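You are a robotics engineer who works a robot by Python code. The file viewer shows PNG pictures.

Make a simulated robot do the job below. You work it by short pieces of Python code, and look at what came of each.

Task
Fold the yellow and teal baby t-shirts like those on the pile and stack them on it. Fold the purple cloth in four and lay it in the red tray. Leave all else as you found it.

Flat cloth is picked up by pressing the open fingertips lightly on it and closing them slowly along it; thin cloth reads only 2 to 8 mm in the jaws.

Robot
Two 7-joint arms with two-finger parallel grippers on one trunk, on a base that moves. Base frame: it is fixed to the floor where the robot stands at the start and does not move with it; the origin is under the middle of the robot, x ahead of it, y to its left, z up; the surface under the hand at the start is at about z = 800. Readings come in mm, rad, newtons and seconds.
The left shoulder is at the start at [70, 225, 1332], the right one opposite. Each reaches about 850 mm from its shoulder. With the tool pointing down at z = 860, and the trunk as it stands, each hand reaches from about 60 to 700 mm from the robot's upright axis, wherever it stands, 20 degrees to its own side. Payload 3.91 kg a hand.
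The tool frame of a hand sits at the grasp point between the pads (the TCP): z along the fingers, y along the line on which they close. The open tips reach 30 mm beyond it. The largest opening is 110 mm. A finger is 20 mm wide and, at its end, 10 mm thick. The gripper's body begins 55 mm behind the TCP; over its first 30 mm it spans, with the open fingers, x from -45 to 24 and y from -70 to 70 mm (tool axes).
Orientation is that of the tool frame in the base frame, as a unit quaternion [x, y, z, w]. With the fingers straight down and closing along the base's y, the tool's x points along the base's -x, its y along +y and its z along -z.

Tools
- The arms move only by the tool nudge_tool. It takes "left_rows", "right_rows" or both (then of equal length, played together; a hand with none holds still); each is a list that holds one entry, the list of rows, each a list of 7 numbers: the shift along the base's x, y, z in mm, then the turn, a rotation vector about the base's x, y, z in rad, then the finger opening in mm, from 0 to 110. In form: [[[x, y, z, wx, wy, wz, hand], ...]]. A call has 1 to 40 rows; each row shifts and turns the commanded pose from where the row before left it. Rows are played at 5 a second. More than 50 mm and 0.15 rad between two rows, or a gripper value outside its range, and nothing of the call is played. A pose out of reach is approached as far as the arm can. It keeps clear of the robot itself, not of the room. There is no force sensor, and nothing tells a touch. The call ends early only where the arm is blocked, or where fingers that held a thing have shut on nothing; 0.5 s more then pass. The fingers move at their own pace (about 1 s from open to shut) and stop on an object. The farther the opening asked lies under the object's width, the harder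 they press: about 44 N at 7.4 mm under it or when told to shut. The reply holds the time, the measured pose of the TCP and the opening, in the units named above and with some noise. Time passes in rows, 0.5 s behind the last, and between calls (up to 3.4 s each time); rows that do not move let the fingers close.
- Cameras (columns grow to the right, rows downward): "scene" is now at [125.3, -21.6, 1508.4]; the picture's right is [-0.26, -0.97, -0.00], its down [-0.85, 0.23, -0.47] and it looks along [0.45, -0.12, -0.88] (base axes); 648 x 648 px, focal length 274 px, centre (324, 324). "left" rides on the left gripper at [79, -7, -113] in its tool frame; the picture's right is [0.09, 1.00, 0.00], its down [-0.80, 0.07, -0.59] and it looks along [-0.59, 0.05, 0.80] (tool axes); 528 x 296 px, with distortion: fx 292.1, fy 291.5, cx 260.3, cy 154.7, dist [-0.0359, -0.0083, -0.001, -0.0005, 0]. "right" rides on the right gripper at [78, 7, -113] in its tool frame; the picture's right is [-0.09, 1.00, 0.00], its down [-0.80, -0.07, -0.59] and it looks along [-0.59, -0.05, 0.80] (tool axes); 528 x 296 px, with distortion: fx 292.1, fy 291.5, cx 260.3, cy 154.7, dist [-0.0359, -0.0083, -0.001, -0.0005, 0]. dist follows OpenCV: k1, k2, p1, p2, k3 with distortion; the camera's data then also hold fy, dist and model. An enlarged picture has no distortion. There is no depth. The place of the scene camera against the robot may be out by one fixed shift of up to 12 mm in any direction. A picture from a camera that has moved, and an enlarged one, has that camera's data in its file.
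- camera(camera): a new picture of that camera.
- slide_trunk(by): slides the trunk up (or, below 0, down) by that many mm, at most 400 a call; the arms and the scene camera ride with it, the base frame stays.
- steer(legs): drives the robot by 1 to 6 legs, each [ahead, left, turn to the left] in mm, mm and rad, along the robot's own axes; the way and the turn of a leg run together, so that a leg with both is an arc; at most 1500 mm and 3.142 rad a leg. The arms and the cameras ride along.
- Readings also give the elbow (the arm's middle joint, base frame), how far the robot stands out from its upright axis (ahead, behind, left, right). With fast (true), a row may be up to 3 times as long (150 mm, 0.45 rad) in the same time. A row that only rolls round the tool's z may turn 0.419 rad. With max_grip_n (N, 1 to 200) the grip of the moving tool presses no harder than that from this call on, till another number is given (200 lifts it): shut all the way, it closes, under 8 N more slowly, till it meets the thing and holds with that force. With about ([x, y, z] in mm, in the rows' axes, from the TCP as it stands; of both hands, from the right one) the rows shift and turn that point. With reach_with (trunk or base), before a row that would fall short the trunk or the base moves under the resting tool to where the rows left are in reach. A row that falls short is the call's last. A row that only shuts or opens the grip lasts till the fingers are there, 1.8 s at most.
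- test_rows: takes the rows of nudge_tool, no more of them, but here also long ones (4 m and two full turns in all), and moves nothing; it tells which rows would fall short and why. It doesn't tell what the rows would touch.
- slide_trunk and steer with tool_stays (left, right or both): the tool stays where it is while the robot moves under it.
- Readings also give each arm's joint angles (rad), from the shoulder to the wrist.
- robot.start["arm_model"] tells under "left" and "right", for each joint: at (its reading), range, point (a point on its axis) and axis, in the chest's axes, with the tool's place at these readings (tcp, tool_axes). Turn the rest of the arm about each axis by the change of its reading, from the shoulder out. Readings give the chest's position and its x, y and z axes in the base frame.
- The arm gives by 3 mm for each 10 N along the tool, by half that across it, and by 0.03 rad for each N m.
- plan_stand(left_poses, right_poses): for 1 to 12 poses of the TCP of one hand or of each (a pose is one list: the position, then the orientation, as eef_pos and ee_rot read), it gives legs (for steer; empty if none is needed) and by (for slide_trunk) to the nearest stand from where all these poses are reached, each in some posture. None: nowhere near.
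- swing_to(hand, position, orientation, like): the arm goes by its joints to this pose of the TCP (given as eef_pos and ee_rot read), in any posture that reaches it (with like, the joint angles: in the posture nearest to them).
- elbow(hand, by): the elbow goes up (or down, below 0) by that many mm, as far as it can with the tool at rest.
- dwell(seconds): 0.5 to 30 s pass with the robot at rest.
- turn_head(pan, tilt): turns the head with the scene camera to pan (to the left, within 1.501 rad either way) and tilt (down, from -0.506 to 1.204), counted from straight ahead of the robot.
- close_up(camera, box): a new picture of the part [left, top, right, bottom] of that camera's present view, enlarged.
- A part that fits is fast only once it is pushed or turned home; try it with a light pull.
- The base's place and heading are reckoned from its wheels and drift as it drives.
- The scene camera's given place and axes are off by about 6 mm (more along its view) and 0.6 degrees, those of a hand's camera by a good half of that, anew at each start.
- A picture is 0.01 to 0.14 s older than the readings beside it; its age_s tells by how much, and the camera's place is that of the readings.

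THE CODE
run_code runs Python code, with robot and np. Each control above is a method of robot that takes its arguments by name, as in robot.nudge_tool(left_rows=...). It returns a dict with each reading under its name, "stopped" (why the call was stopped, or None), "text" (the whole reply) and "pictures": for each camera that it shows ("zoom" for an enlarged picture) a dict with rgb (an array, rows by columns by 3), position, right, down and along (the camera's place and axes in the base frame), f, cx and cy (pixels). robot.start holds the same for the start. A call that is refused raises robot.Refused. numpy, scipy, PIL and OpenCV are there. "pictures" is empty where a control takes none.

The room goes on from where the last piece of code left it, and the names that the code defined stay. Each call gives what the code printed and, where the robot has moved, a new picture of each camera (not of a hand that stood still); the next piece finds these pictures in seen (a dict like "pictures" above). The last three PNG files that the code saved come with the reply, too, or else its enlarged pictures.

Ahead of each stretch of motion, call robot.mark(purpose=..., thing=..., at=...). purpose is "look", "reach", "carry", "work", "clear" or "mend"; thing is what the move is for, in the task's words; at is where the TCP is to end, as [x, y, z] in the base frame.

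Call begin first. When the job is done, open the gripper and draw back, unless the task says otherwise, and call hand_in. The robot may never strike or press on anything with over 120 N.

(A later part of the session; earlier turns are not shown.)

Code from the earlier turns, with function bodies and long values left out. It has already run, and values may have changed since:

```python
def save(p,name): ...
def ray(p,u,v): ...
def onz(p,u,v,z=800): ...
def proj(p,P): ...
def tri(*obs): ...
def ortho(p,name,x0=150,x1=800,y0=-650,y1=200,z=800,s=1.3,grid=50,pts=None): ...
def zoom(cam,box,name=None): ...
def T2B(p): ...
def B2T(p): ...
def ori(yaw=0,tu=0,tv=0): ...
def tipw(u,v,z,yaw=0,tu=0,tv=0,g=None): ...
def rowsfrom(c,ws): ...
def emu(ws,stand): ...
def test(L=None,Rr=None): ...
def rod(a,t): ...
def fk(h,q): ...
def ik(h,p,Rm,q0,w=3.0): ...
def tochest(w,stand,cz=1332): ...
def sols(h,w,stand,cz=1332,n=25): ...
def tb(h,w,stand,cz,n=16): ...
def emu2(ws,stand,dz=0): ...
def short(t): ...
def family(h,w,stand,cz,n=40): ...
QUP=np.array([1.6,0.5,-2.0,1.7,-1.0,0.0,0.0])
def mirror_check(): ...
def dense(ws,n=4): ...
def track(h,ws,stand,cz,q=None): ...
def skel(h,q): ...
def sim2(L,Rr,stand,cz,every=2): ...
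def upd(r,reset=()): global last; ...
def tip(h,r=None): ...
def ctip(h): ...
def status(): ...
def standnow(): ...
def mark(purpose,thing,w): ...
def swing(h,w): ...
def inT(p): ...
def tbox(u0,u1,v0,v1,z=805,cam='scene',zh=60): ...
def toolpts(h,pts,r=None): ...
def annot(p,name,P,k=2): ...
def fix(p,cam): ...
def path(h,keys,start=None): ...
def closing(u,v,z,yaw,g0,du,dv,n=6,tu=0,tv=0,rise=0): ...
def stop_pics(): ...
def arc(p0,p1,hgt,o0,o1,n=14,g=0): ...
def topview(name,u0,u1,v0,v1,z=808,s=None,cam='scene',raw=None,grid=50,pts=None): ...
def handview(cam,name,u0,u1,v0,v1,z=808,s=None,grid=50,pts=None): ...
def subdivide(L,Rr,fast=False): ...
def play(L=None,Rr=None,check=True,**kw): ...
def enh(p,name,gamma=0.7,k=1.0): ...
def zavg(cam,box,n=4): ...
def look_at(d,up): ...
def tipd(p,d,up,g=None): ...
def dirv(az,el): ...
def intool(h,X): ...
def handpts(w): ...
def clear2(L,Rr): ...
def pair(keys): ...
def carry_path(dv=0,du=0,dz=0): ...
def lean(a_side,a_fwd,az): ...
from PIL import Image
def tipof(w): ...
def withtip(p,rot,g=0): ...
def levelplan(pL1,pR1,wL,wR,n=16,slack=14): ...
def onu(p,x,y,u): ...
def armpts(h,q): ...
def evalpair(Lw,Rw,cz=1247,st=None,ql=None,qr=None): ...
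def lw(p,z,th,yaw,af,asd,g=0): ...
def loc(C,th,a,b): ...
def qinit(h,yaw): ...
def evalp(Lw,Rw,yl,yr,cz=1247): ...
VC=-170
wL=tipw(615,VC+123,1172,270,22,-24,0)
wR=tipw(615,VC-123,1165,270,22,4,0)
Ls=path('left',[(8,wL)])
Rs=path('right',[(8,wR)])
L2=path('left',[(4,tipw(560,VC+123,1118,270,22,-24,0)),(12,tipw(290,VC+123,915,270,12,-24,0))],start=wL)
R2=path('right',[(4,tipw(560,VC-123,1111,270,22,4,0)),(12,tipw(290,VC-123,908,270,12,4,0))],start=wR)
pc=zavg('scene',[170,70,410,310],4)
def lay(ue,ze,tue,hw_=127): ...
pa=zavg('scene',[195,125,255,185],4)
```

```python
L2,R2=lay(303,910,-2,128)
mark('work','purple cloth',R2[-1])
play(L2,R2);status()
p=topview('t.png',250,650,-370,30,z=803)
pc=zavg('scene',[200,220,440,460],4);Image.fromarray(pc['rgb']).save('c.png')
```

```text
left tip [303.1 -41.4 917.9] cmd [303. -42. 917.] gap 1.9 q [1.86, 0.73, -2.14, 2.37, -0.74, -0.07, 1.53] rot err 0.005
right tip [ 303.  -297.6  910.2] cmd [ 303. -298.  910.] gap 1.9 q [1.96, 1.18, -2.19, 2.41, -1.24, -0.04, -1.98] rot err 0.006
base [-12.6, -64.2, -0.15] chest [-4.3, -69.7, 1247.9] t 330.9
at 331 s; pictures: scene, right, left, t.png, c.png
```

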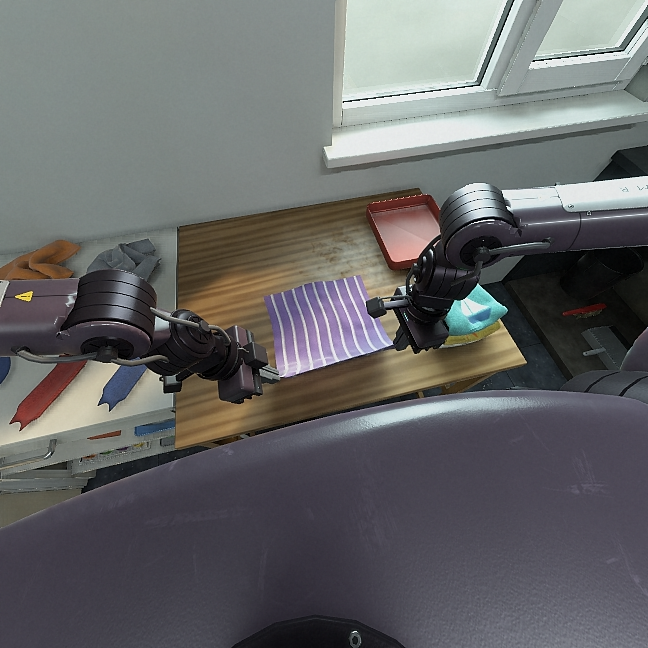

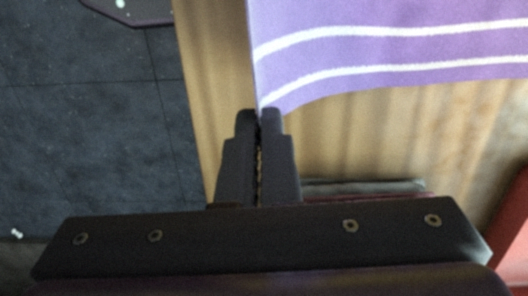

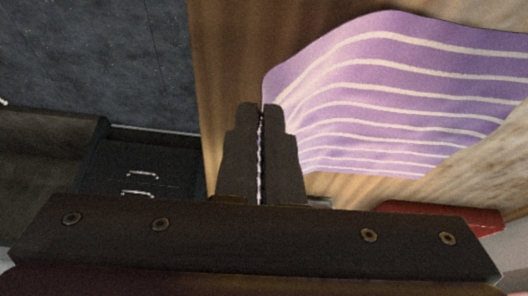

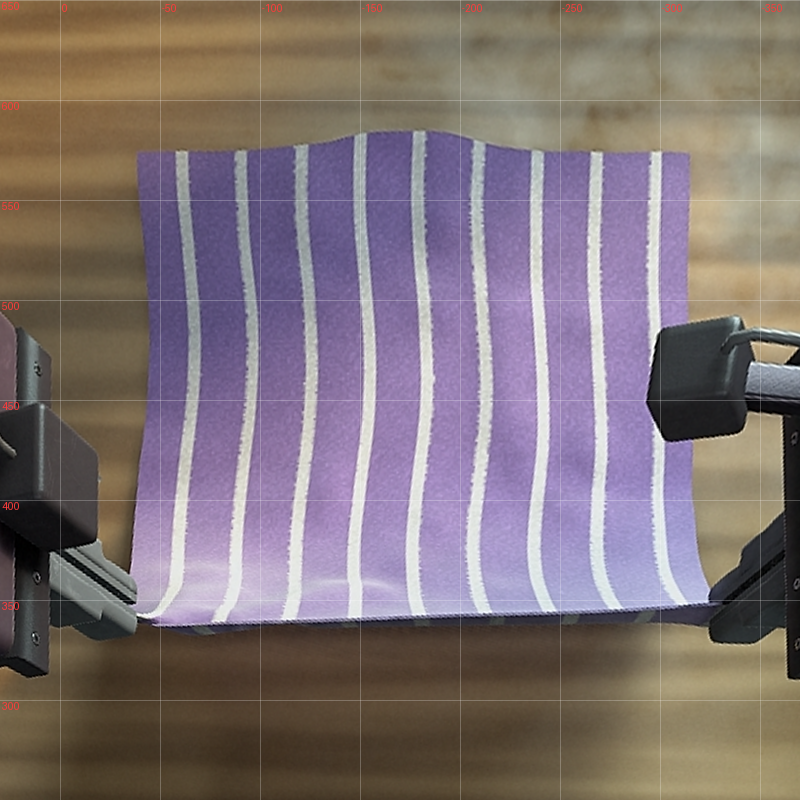

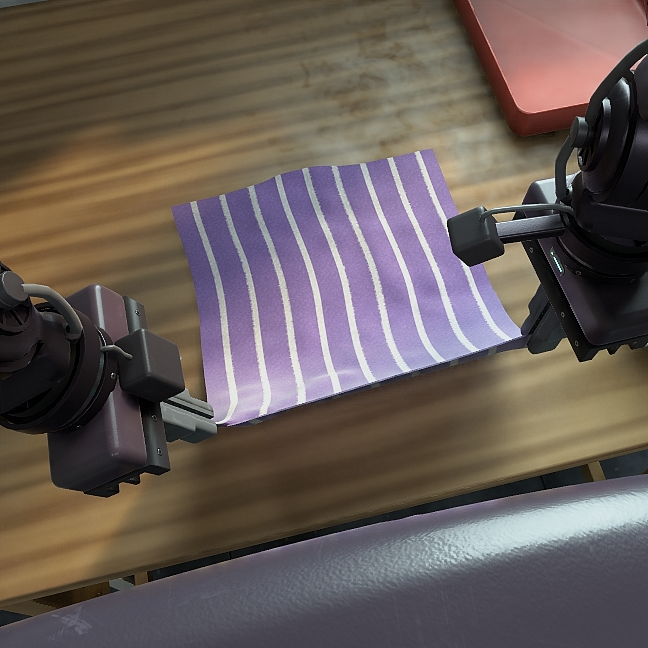

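```python
def both(keys,hw_=129,vc=-171,dl=(0,5)):
    Lk=[(n,tipw(u+dl[0],vc+hw_,z+dl[1],270,tu,-24,0)) for n,u,z,tu in keys]
    Rk=[(n,tipw(u,vc-hw_,z,270,tu,4,0)) for n,u,z,tu in keys]
    return path('left',Lk),path('right',Rk)
L2,R2=both([(4,283,945,-14),(3,325,948,-15),(2,375,942,-15),(2,420,924,-15)])
print(short(test(L2,R2)),clear2(L2,R2))
mark('work','purple cloth',R2[-1])
play(L2,R2);status()
p=topview('t.png',250,650,-370,30,z=803)
pc=zavg('scene',[200,220,440,460],4);Image.fromarray(pc['rgb']).save('c.png')
```

```text
every row is in reach [229, 230, 230, 231, 231, 231, 231, 231, 231, 231, 231]
left tip [418.7 -41.6 929.9] cmd [420. -42. 929.] gap 1.9 q [1.87, 0.56, -2.13, 1.82, -0.78, 0.51, 1.35] rot err 0.001
right tip [ 419.7 -299.6  924.5] cmd [ 420. -300.  924.] gap 1.9 q [1.91, 0.8, -2.14, 1.79, -1.3, 0.41, -2.21] rot err 0.007
base [-12.6, -64.2, -0.15] chest [-2.8, -69.9, 1247.1] t 333.9
at 334 s; pictures: scene, right, left, t.png, c.png
```

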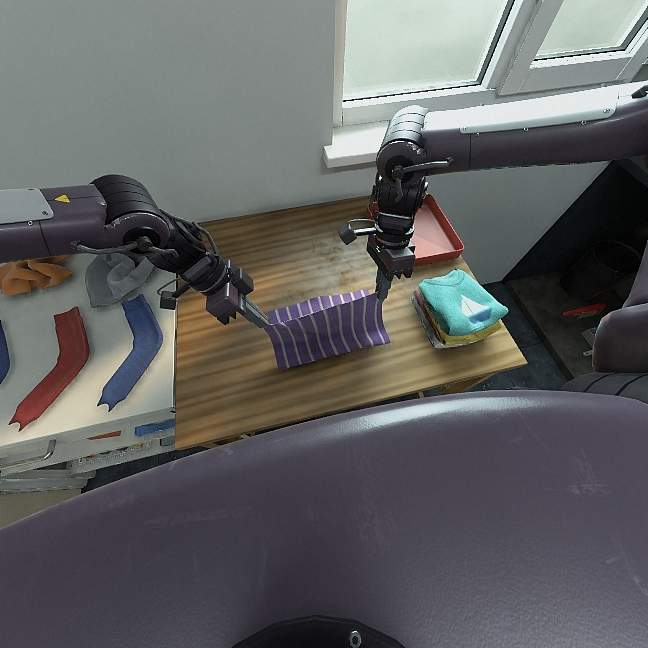

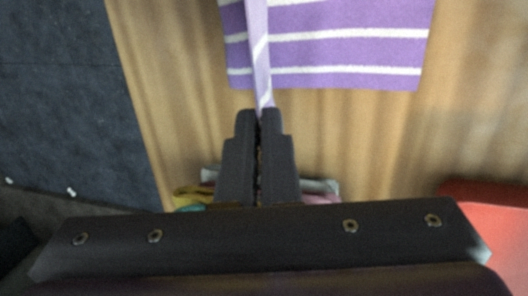

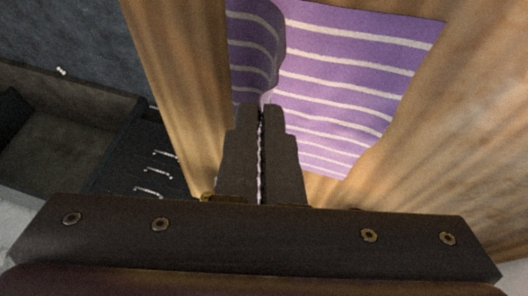

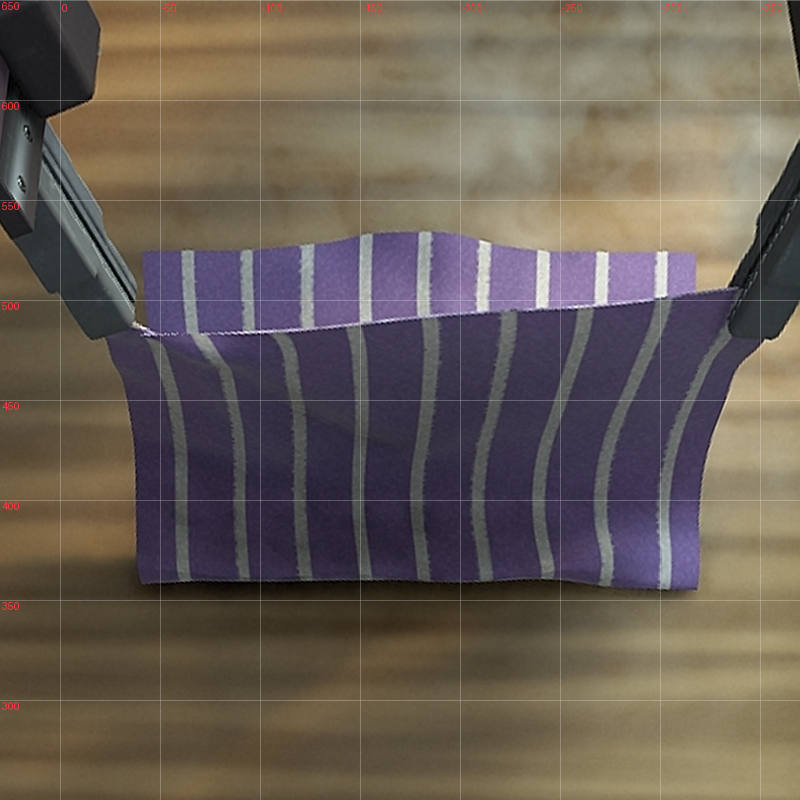

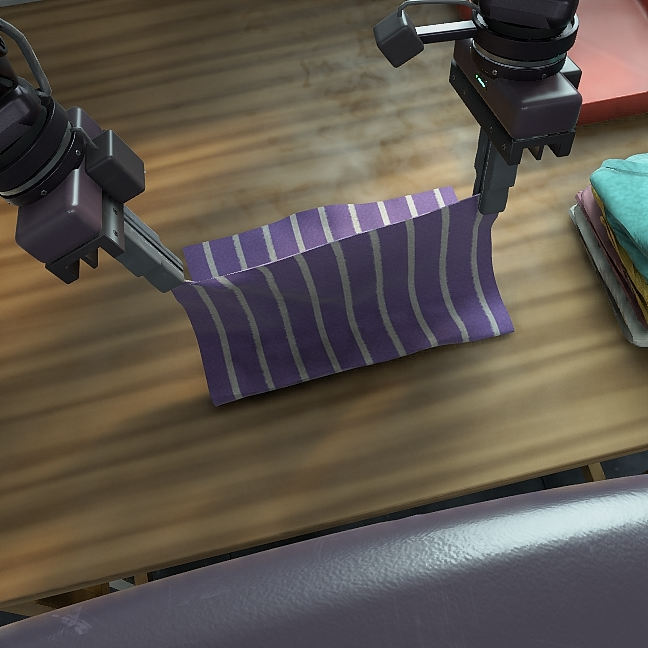

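```python
pr=fix(seen['right'],'right');pl=fix(seen['left'],'left')
print('FR',onz(pr,416.5,91,803).round(1),'nose',onz(pr,228,87,810).round())
print('FL',onz(pl,445.5,23,803).round(1),'FR by left',onz(pl,345,180,803).round())
pa=zavg('scene',[255,300,295,340],4);Image.fromarray(pa['rgb']).save('a.png')
pb=zavg('scene',[355,270,405,320],4);Image.fromarray(pb['rgb']).save('b.png')
pr2=zavg('right',[200,40,320,140],4);enh(pr2,'c.png',0.8,1.2)
```

```text
FR [ 523.7 -324.1  803. ] nose [ 354. -321.  810.]
FL [525.3 -40.4 803. ] FR by left [ 527. -313.  803.]
at 334 s; pictures: a.png, b.png, c.png
```

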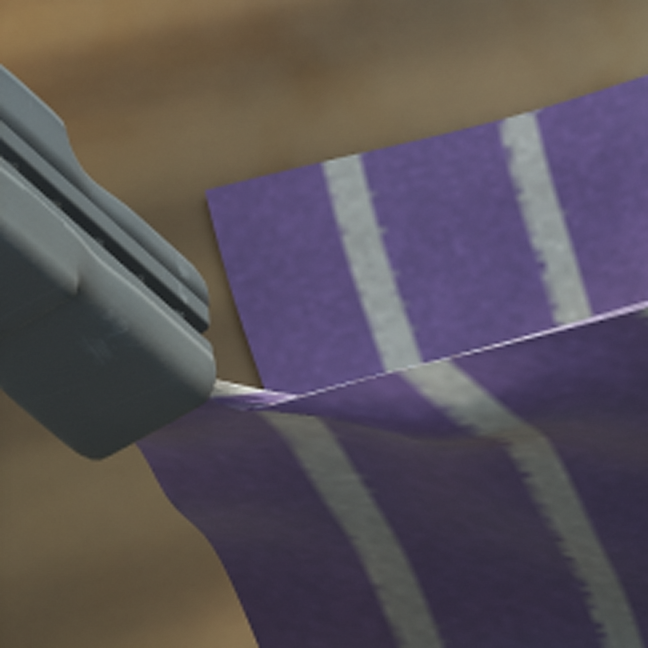

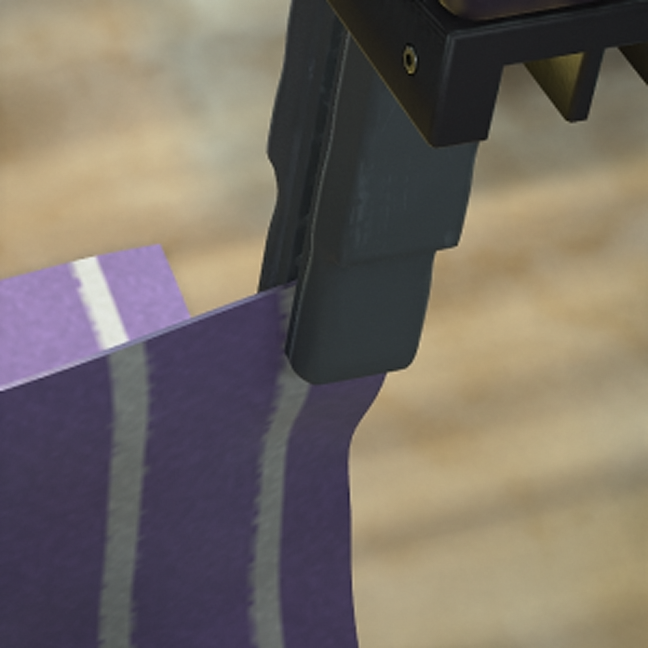

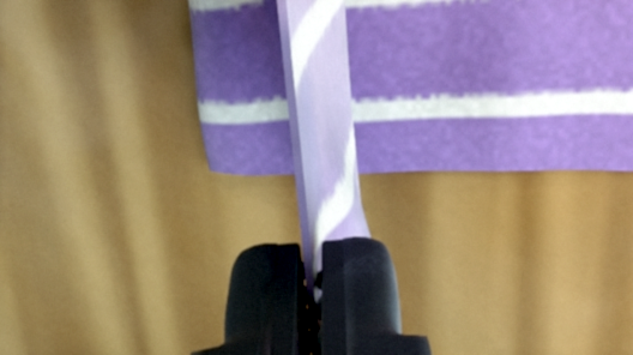

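```python
L2=path('left',[(2,tipw(470,-47,892,270,-16,-24,0)),(2,tipw(499,-50,850,270,-17,-24,0)),(3,tipw(510,-51,815,270,-18,-24,0))])
R2=path('right',[(2,tipw(463,-307,888,270,-16,3,0)),(2,tipw(492,-311,846,270,-17,2,0)),(3,tipw(502,-312,812,270,-18,2,0))])
L3=path('left',[(2,tipw(512,-51,816,270,-18,-24,24)),(4,tipw(560,-48,818,270,-8,-22,24))],start=L2[-1])
R3=path('right',[(2,tipw(504,-312,813,270,-18,2,24)),(4,tipw(556,-313,814,270,-8,2,24))],start=R2[-1])
print(short(test(L2+L3,R2+R3)))
mark('work','purple cloth',R2[-1])
play(L2,R2);status()
p=topview('t.png',300,600,-340,-20,z=805)
pc=zavg('scene',[240,240,420,400],4);Image.fromarray(pc['rgb']).save('c.png')
```

```text
every row is in reach
left tip [509.4 -51.7 815.6] cmd [510. -51. 815.] gap 1.9 q [1.57, 0.23, -2.23, 1.15, -0.71, 0.73, 1.13] rot err 0.005
right tip [ 502.1 -310.9  811.8] cmd [ 502. -312.  812.] gap 1.9 q [1.61, 0.44, -2.26, 1.13, -1.18, 0.53, -2.46] rot err 0.007
base [-12.6, -64.2, -0.15] chest [-2.3, -70.1, 1247.1] t 336.2
at 336 s; pictures: scene, right, left, t.png, c.png
```

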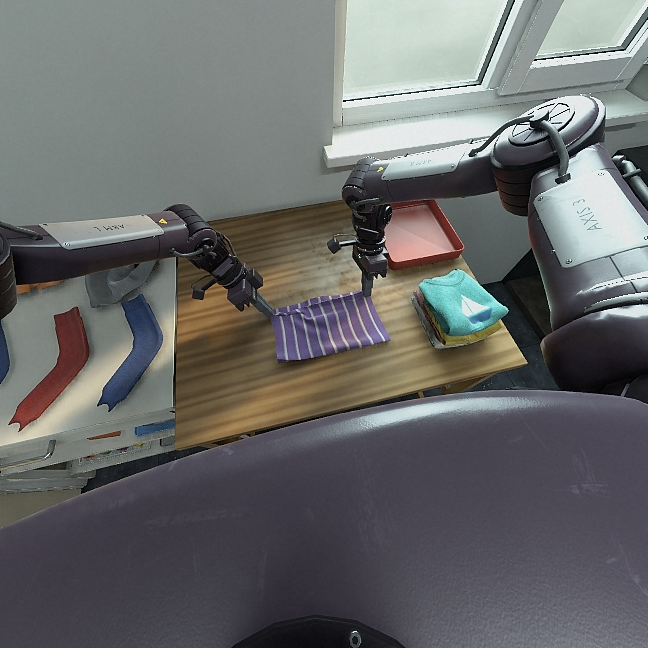

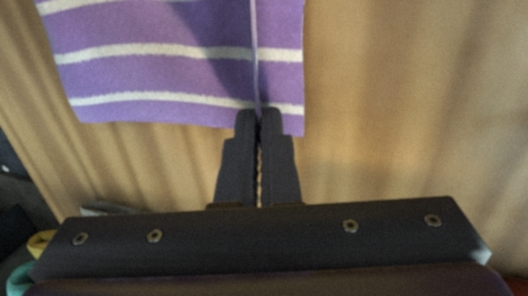

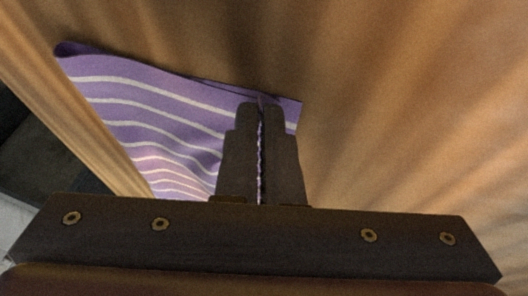

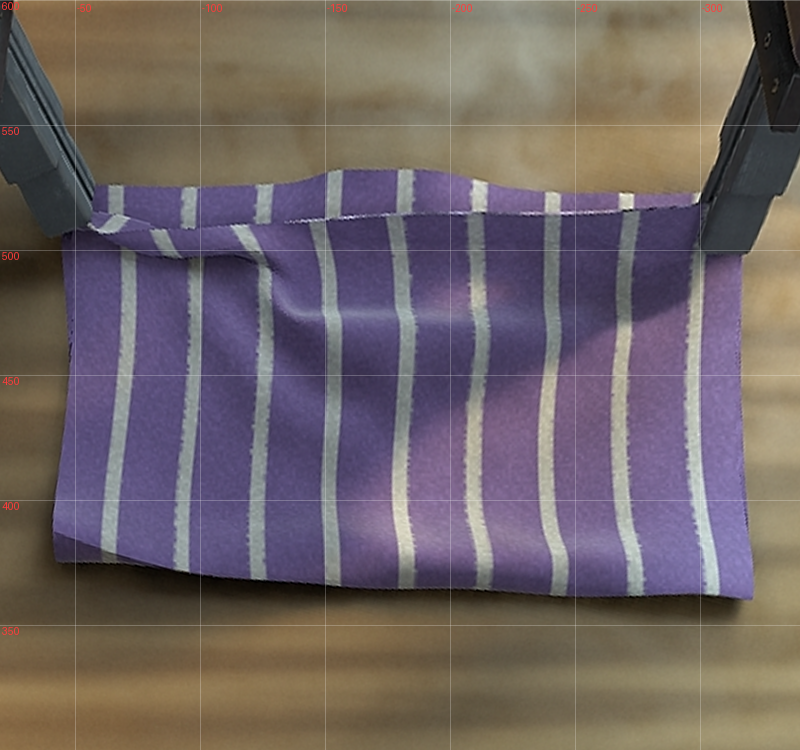

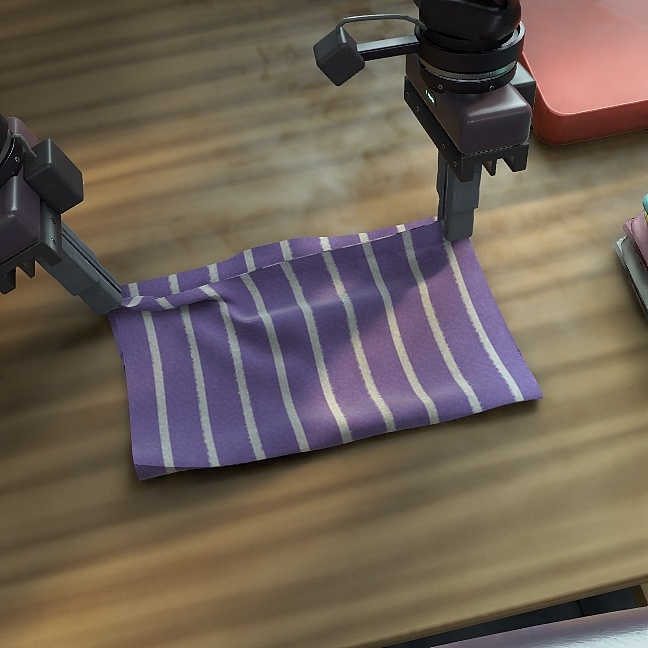

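```python
pa=zavg('scene',[260,295,310,345],4);enh(pa,'a.png',0.8,1.2)
pl2=zavg('left',[190,60,330,160],6);enh(pl2,'b.png',0.7,1.5)
pl3=zavg('left',[40,20,260,160],6);enh(pl3,'c.png',0.7,1.5)
pl=fix(seen['left'],'left');ps=fix(seen['scene'],'scene')
print(tri((pl,54,50),(pc,134,470)),onz(pl,303,102,803).round())
pr=fix(seen['right'],'right');print(onz(pr,304,136,803).round(),tri((pr,78,122),(pc,542,398)))
```

```text
(array([378.9, -41.1, 815.9]), [0.0, 0.0]) [530. -42. 803.]
[ 525. -323.  803.] (array([ 358.6, -320.5,  811.3]), [2.6, 2.6])
at 336 s; pictures: a.png, b.png, c.png
```

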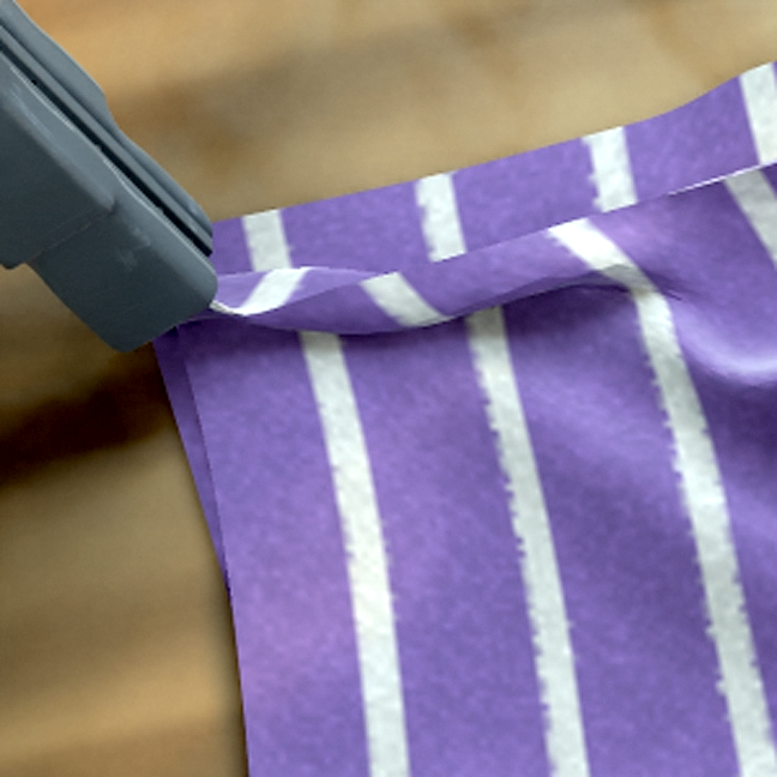

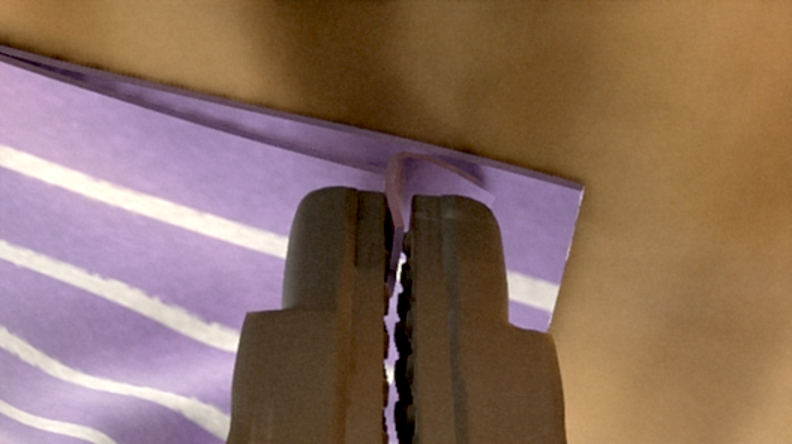

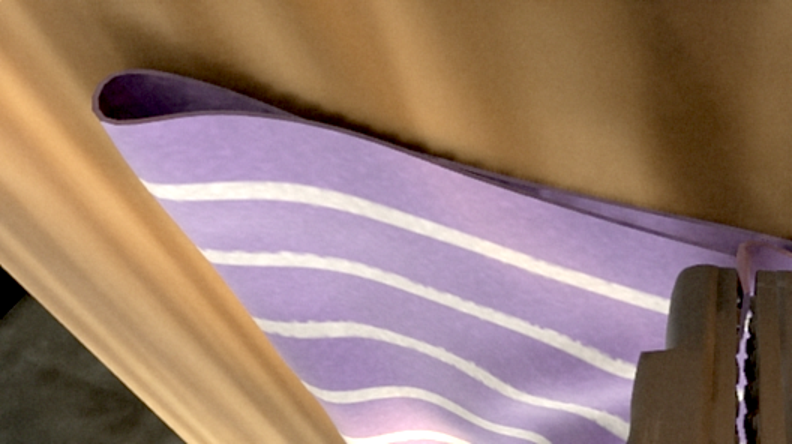

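```python
L2=path('left',[(2,tipw(485,-49,865,270,-17,-24,0)),(3,tipw(405,-47,930,270,-16,-24,0)),(3,tipw(446,-48,892,270,-17,-24,0)),(2,tipw(474,-49,850,270,-18,-24,0)),(3,tipw(496,-50,815,270,-20,-24,0))])
R2=path('right',[(2,tipw(485,-310,860,270,-17,2,0)),(3,tipw(420,-305,923,270,-16,3,0)),(3,tipw(459,-308,887,270,-17,3,0)),(2,tipw(486,-311,846,270,-18,2,0)),(3,tipw(502,-312,812,270,-20,2,0))])
print([round(np.linalg.norm(tipof(a)-tipof(b))) for a,b in zip(L2,R2)])
mark('mend','purple cloth',L2[-1])
play(L2,R2);status()
p=topview('t.png',300,600,-340,-20,z=805)
pl2=zavg('left',[40,20,330,180],6);enh(pl2,'b.png',0.7,2)
pa=zavg('scene',[260,295,310,345],4);enh(pa,'a.png',0.8,1.2)
```

```text
[261, 261, 260, 259, 259, 259, 260, 260, 261, 262, 262, 262, 262]
left tip [495.  -49.9 816.5] cmd [496. -50. 815.] gap 1.9 q [1.57, 0.24, -2.23, 1.19, -0.72, 0.74, 1.14] rot err 0.009
right tip [ 502.5 -311.4  811.8] cmd [ 502. -312.  812.] gap 1.9 q [1.59, 0.4, -2.26, 1.06, -1.22, 0.58, -2.5] rot err 0.002
base [-12.6, -64.2, -0.15] chest [-2.3, -70.1, 1246.5] t 339.3
at 339 s; pictures: scene, left, t.png, b.png, a.png
```

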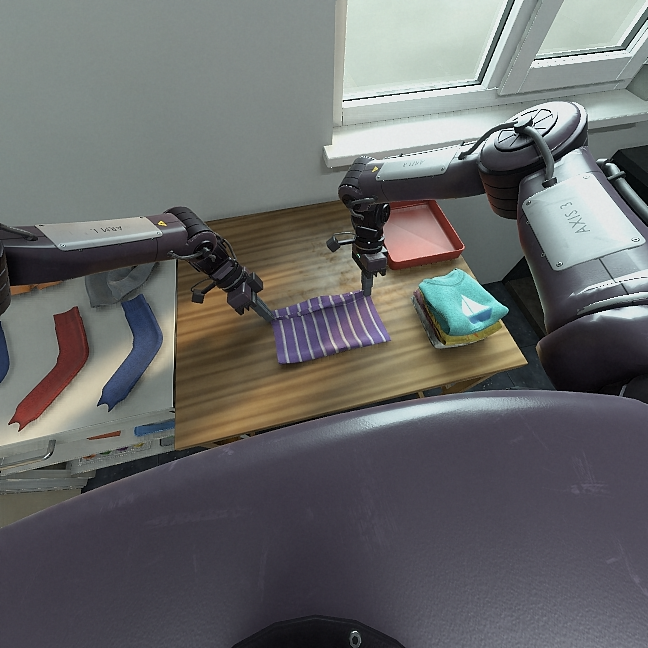

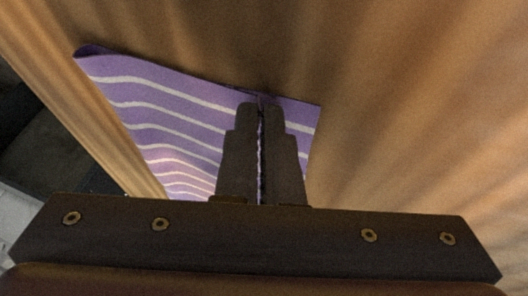

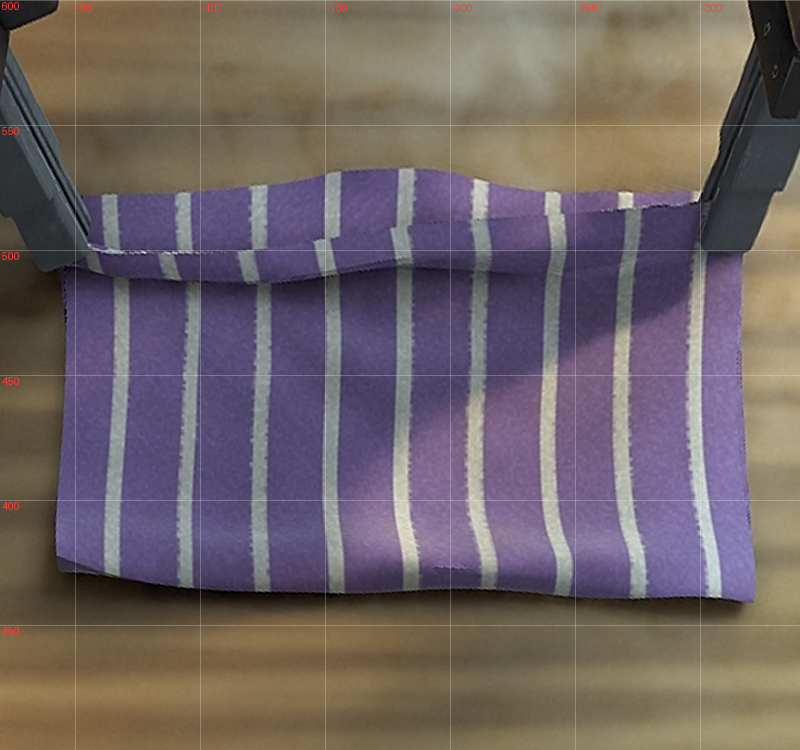

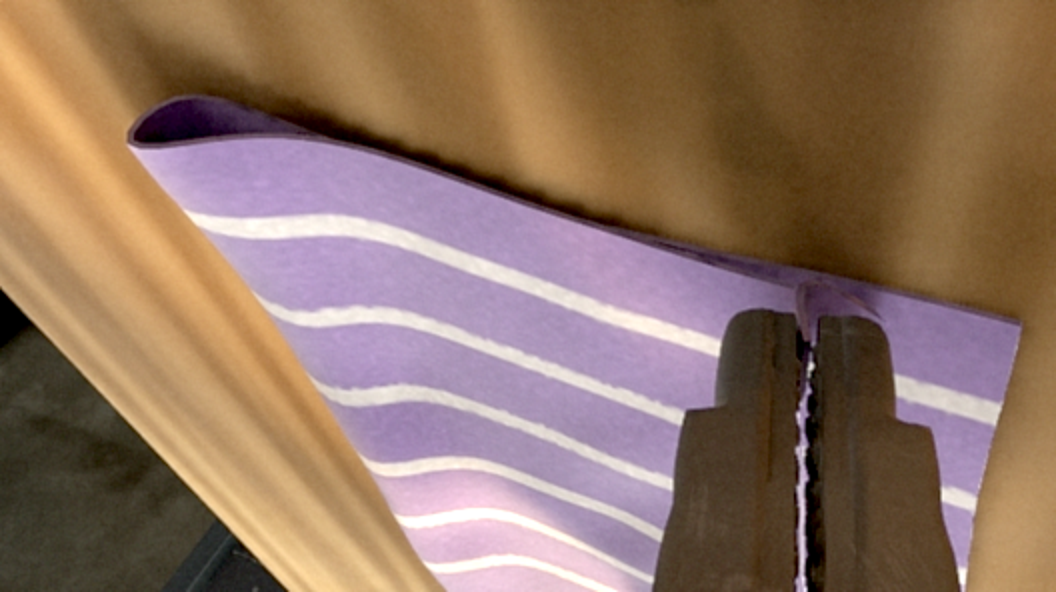

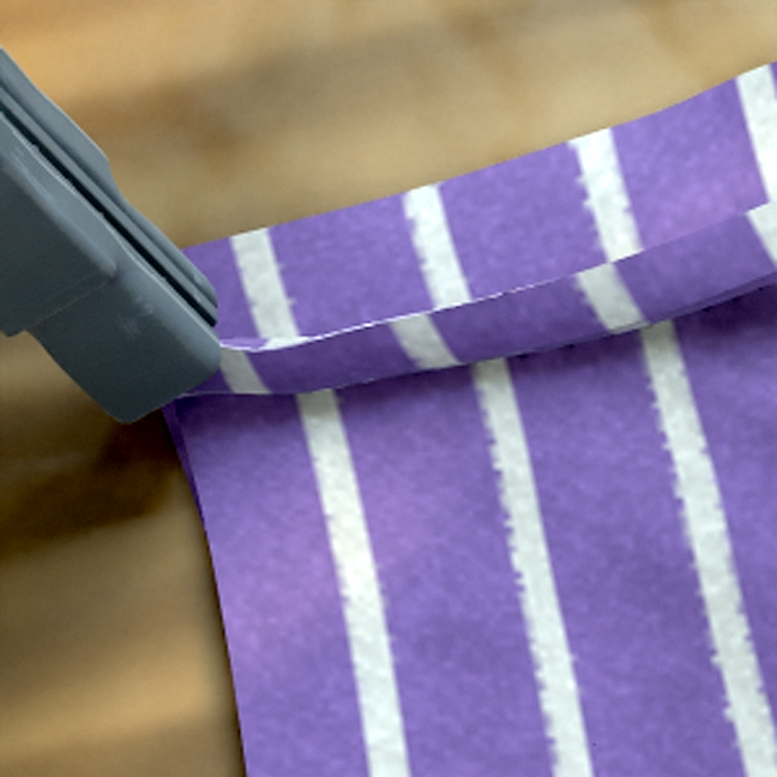

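```python
L2=path('left',[(3,tipw(517,-50,815,270,-20,-24,0))]);R2=path('right',[(3,tipw(505,-312,812,270,-20,2,0))])
L3=path('left',[(2,tipw(517,-50,816.5,270,-20,-24,22)),(1,tipw(519,-50,816.5,270,-19,-24,22)),(4,tipw(562,-48,817,270,-8,-22,22)),(2,tipw(570,-40,865,270,0,-20,22))],start=L2[-1])
R3=path('right',[(2,tipw(505,-312,813,270,-20,2,22)),(1,tipw(508,-312,813,270,-19,2,22)),(4,tipw(556,-313,813,270,-8,2,22)),(2,tipw(562,-318,862,270,0,2,22))],start=R2[-1])
mark('work','purple cloth',L2[-1]);play(L2,R2)
p=topview('t0.png',300,600,-340,-20,z=805)
mark('clear','purple cloth',R3[-1]);play(L3,R3);status()
p=topview('t.png',300,600,-340,-20,z=805)
pc=zavg('scene',[240,240,420,400],4);Image.fromarray(pc['rgb']).save('c.png')
```

```text
left tip [569.4 -39.1 866.2] cmd [570. -40. 865.] gap 21.8 q [1.71, 0.32, -2.18, 1.32, -0.71, 0.42, 1.15] rot err 0.003
right tip [ 562.  -318.2  862.3] cmd [ 562. -318.  862.] gap 21.8 q [1.74, 0.6, -2.19, 1.35, -1.06, 0.27, -2.37] rot err 0.005
base [-12.6, -64.2, -0.15] chest [-2.4, -70.2, 1248.5] t 344.1
at 344 s; pictures: scene, right, left, t0.png, t.png, c.png
```

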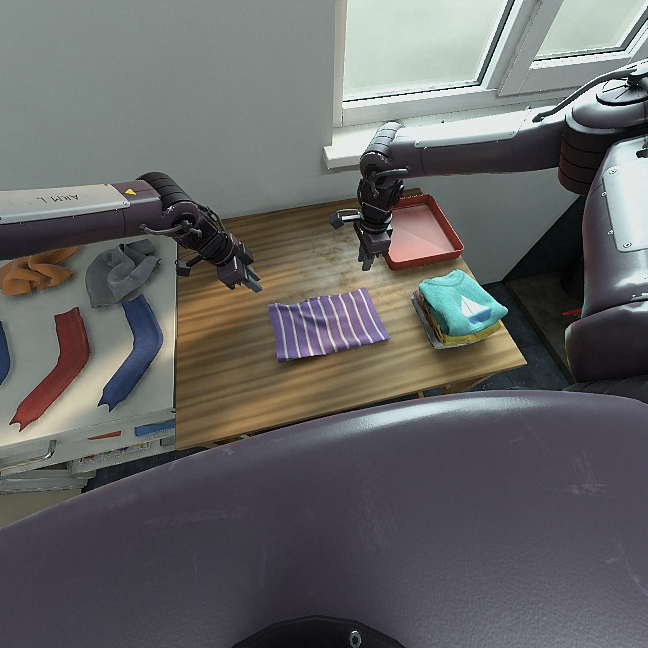

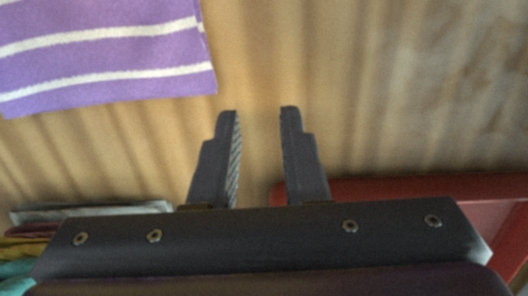

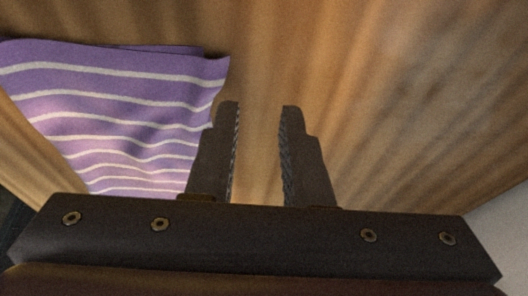

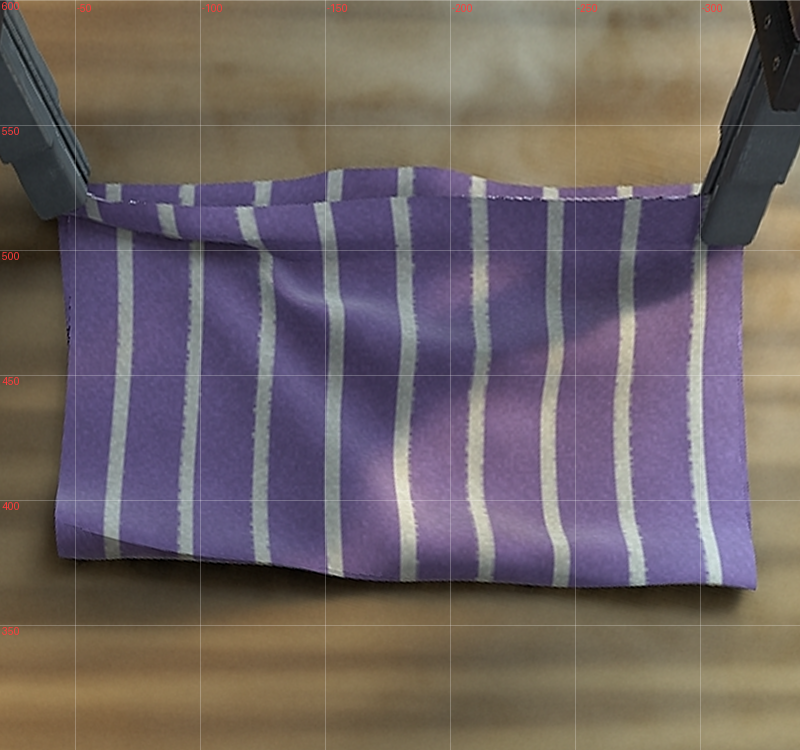

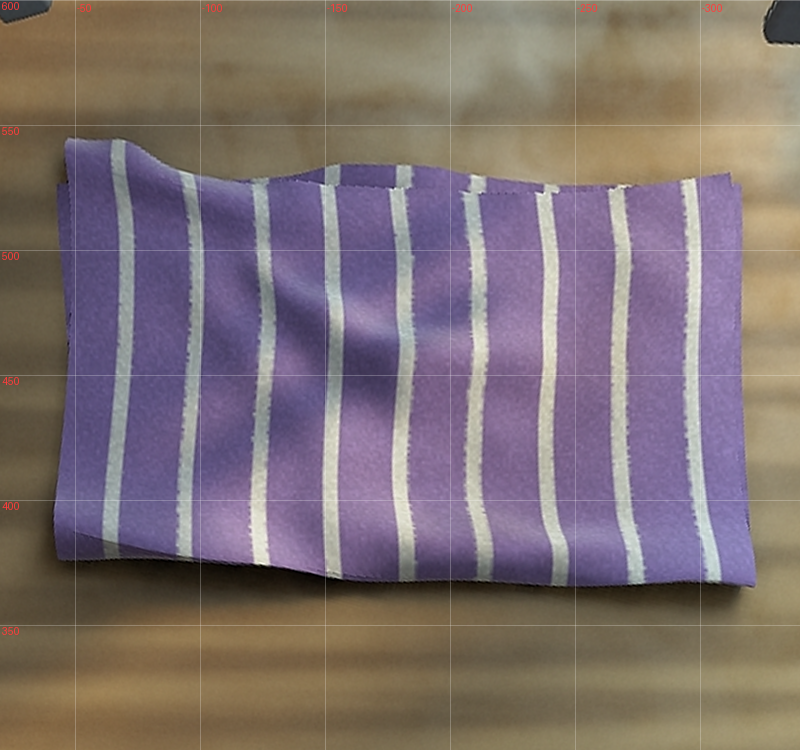

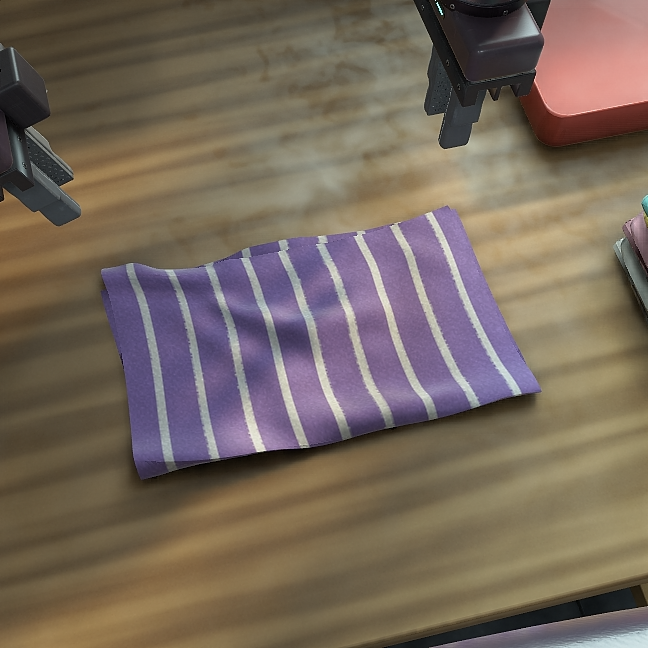

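```python
pr=zavg('right',[0,0,264,148],4);enh(pr,'a.png',0.8,2)
pr0=fix(seen['right'],'right')
print('FR',onz(pr0,218,93,803).round(1),'near',onz(pr0,5,118,808).round(1),onz(pr0,60,110,804).round(1))
ortho(pr0,'b.png',340,560,-360,-240,804,4,10,None)
UN,UF=388,511
def second(zs=845,endlean=-16,ve=-72):
    Ln=path('left',[(6,tipw(430,-150,900,315,10,-12,30)),(7,tipw(UN,-308,zs,360,14,2,30)),(2,tipw(UN,-308,803.5,360,14,3,30))])
    Rn=path('right',[(8,tipw(525,-312,865,190,-2,4,30)),(5,tipw(UF,-308,zs,180,-2,6,30)),(2,tipw(UF,-308,802,180,-2,6,30))])
    La=arc((UN,-296,803.5),(UN,ve,818),100,(360,14,3),(360,14,endlean),12);Ra=arc((UF,-296,802),(UF,ve,816),100,(180,-2,6),(180,-2,endlean),12)
    return Ln,Rn,La,Ra
Ln,Rn,La,Ra=second()
print(clear2(Ln+La,Rn+Ra));print(test(Ln+La,Rn+Ra))
```

```text
FR [ 530.3 -322.3  803. ] near [ 359.6 -324.4  808. ] [ 405.1 -323.9  804. ]
[236, 228, 223, 201, 179, 165, 153, 144, 137, 132, 125, 123, 123, 123, 123, 123, 123, 123, 123, 123, 123, 123, 123, 123, 123, 123, 123]
left hand would fall short: row 11, 12, 13, 14, 15, 16, 17, 18, 19, 20, 21, 22, 23, 24, 25, 26 (row 11: the arm would meet the robot's body; short by 23.0 mm and 0.087 rad; another posture of the arm reaches the last pose; with reach_with the robot looks for a place from which the rows are in reach)
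right hand would fall short: row 25 (row 25: the arm would meet the other arm; short by 8.0 mm and 0.017 rad; no clear posture reaches the last pose from here; it does with the base 100.0 mm ahead and 0.0 to the left; it does with the tool turned by [0.262, -0.035, 0.0] rad about the base axes; with reach_with the robot looks for a place from which the rows are in reach)
at 344 s; pictures: scene, a.png, b.png
```

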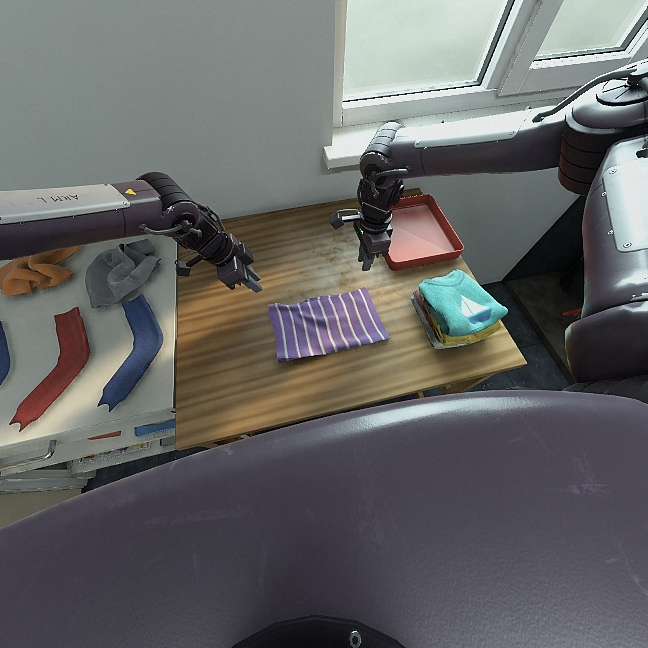

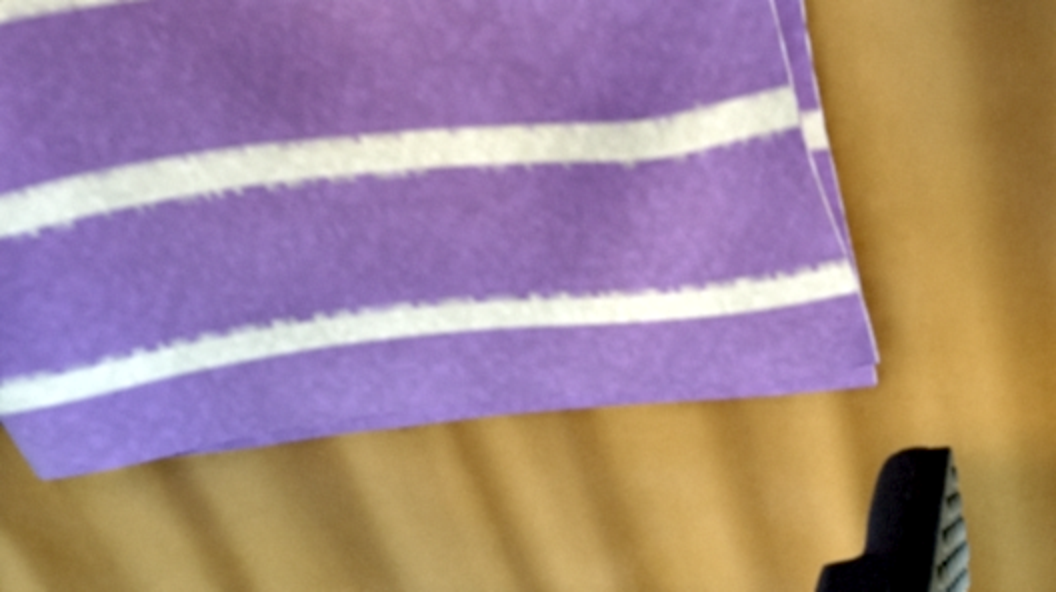

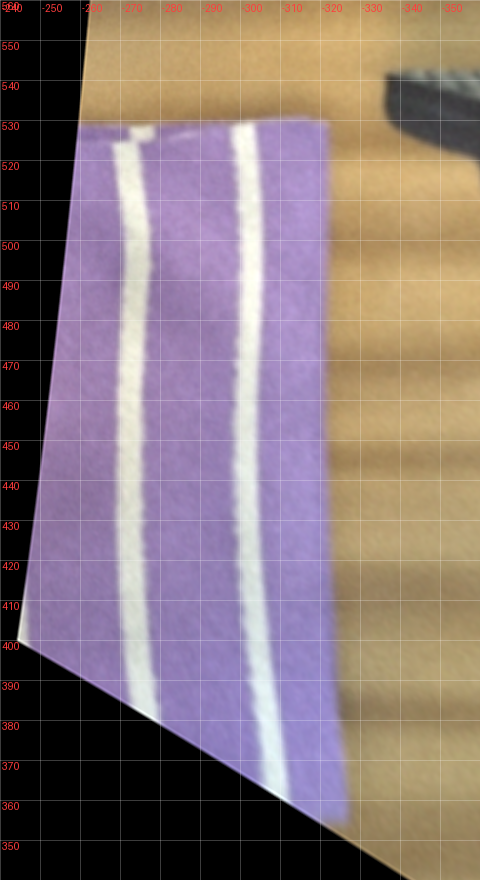

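```python
def second(dv=0,du=0,tun=14,tuf=-2,tvn=3,endR=-16,endL=-20,ve=-72,yn=360,zs=845):
    un=UN+du;uf=UF+du
    Ln=path('left',[(6,tipw(440+du,-150+dv,900,315,tun,-18,30)),(7,tipw(un,-309+dv,zs,yn,tun,tvn,30)),(2,tipw(un,-309+dv,803.5,yn,tun,tvn,30))])
    Rn=path('right',[(8,tipw(530+du,-316+dv,865,190,tuf,4,30)),(5,tipw(uf,-308+dv,zs,180,tuf,6,30)),(2,tipw(uf,-308+dv,802,180,tuf,6,30))])
    La=arc((un,-296+dv,803.5),(un,ve+dv,818),100,(yn,tun,tvn),(yn,tun,endL),12);Ra=arc((uf,-296+dv,802),(uf,ve+dv,816),100,(180,tuf,6),(180,tuf,endR),12)
    return Ln+La,Rn+Ra
for kw in (dict(tvn=-10),dict(tvn=-15,tun=8,tuf=-6),dict(tvn=-10,dv=30),dict(tvn=-10,dv=50),dict(tvn=-5,dv=70),dict(tvn=-10,dv=30,du=20),dict(tvn=-20,tun=10)):
    print(kw,'->',short(test(*second(**kw))))
```

```text
{'tvn': -10} -> left hand would fall short: row 13, 14, 15, 19, 20, 21, 22 (row 13: the arm would meet the robot's body; short by 7.0 mm and 0.052 rad
{'tvn': -15, 'tun': 8, 'tuf': -6} -> left hand would fall short: row 21 (row 21: joint 5, 7 at its end (1 is at the shoulder); short by 13.0 mm and 0.0 rad
{'tvn': -10, 'dv': 30} -> left hand would fall short: row 19, 20, 21, 22 (row 19: joint 5, 7 at its end (1 is at the shoulder); short by 22.0 mm and 0.0 rad | right hand would fall short: row 27 (row 27: the arm would meet the robot's body; short by 8.0 mm and 0.017 rad
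{'tvn': -10, 'dv': 50} -> left hand would fall short: row 19, 20, 21, 22 (row 19: joint 5, 7 at its end (1 is at the shoulder); short by 28.0 mm and 0.017 rad | right hand would fall short: row 26, 27 (row 26: the arm would meet the robot's body; short by 11.0 mm and 0.017 rad
{'tvn': -5, 'dv': 70} -> left hand would fall short: row 13, 18, 19, 20, 21, 22 (row 13: joint 5, 7 at its end (1 is at the shoulder); short by 9.0 mm and 0.087 rad | right hand would fall short: row 25, 26, 27 (row 25: the arm would meet the robot's body; short by 9.0 mm and 0.017 rad
{'tvn': -10, 'dv': 30, 'du': 20} -> left hand would fall short: row 20, 21 (row 20: joint 5, 7 at its end (1 is at the shoulder); short by 21.0 mm and 0.0 rad | right hand would fall short: row 26, 27 (row 26: the arm would meet the robot's body; short by 11.0 mm and 0.017 rad
{'tvn': -20, 'tun': 10} -> every row is in reach
at 344 s; pictures: scene
```

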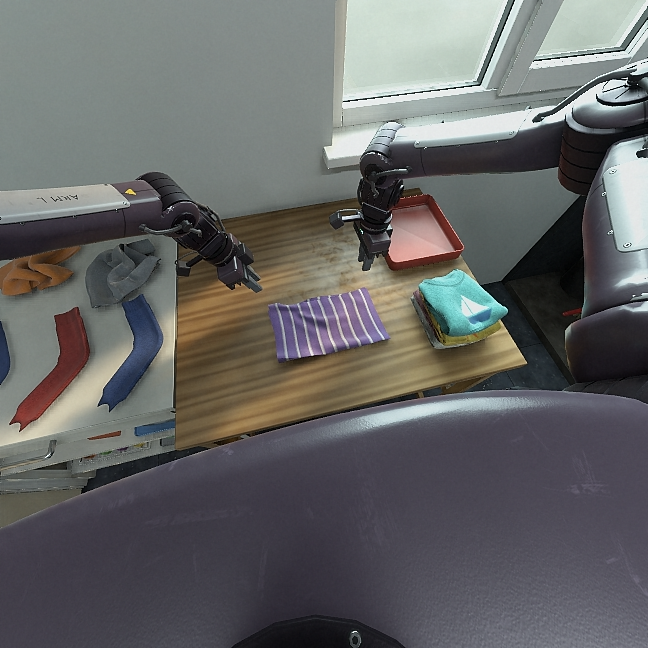

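```python
for kw in (dict(tvn=-12,tun=10,yn=348),dict(tvn=-8,tun=8,tuf=-4,yn=345),dict(tvn=-14,tun=10,yn=350,endR=-20,endL=-28),dict(tvn=-14,tun=10,yn=350,endR=-18,endL=-28,ve=-62)):
    a,b=second(**kw);print(kw,'->',short(test(a,b)),min(clear2(a,b)))
```

```text
{'tvn': -12, 'tun': 10, 'yn': 348} -> every row is in reach 123
{'tvn': -8, 'tun': 8, 'tuf': -4, 'yn': 345} -> left hand would fall short: row 12, 13, 14, 15 (row 12: the arm would meet the robot's body; short by 4.0 mm and 0.017 rad 123
{'tvn': -14, 'tun': 10, 'yn': 350, 'endR': -20, 'endL': -28} -> right hand would fall short: row 27 (row 27: the arm would meet the robot's body; short by 5.0 mm and 0.017 rad 123
{'tvn': -14, 'tun': 10, 'yn': 350, 'endR': -18, 'endL': -28, 've': -62} -> every row is in reach 123
at 344 s; pictures: scene
```

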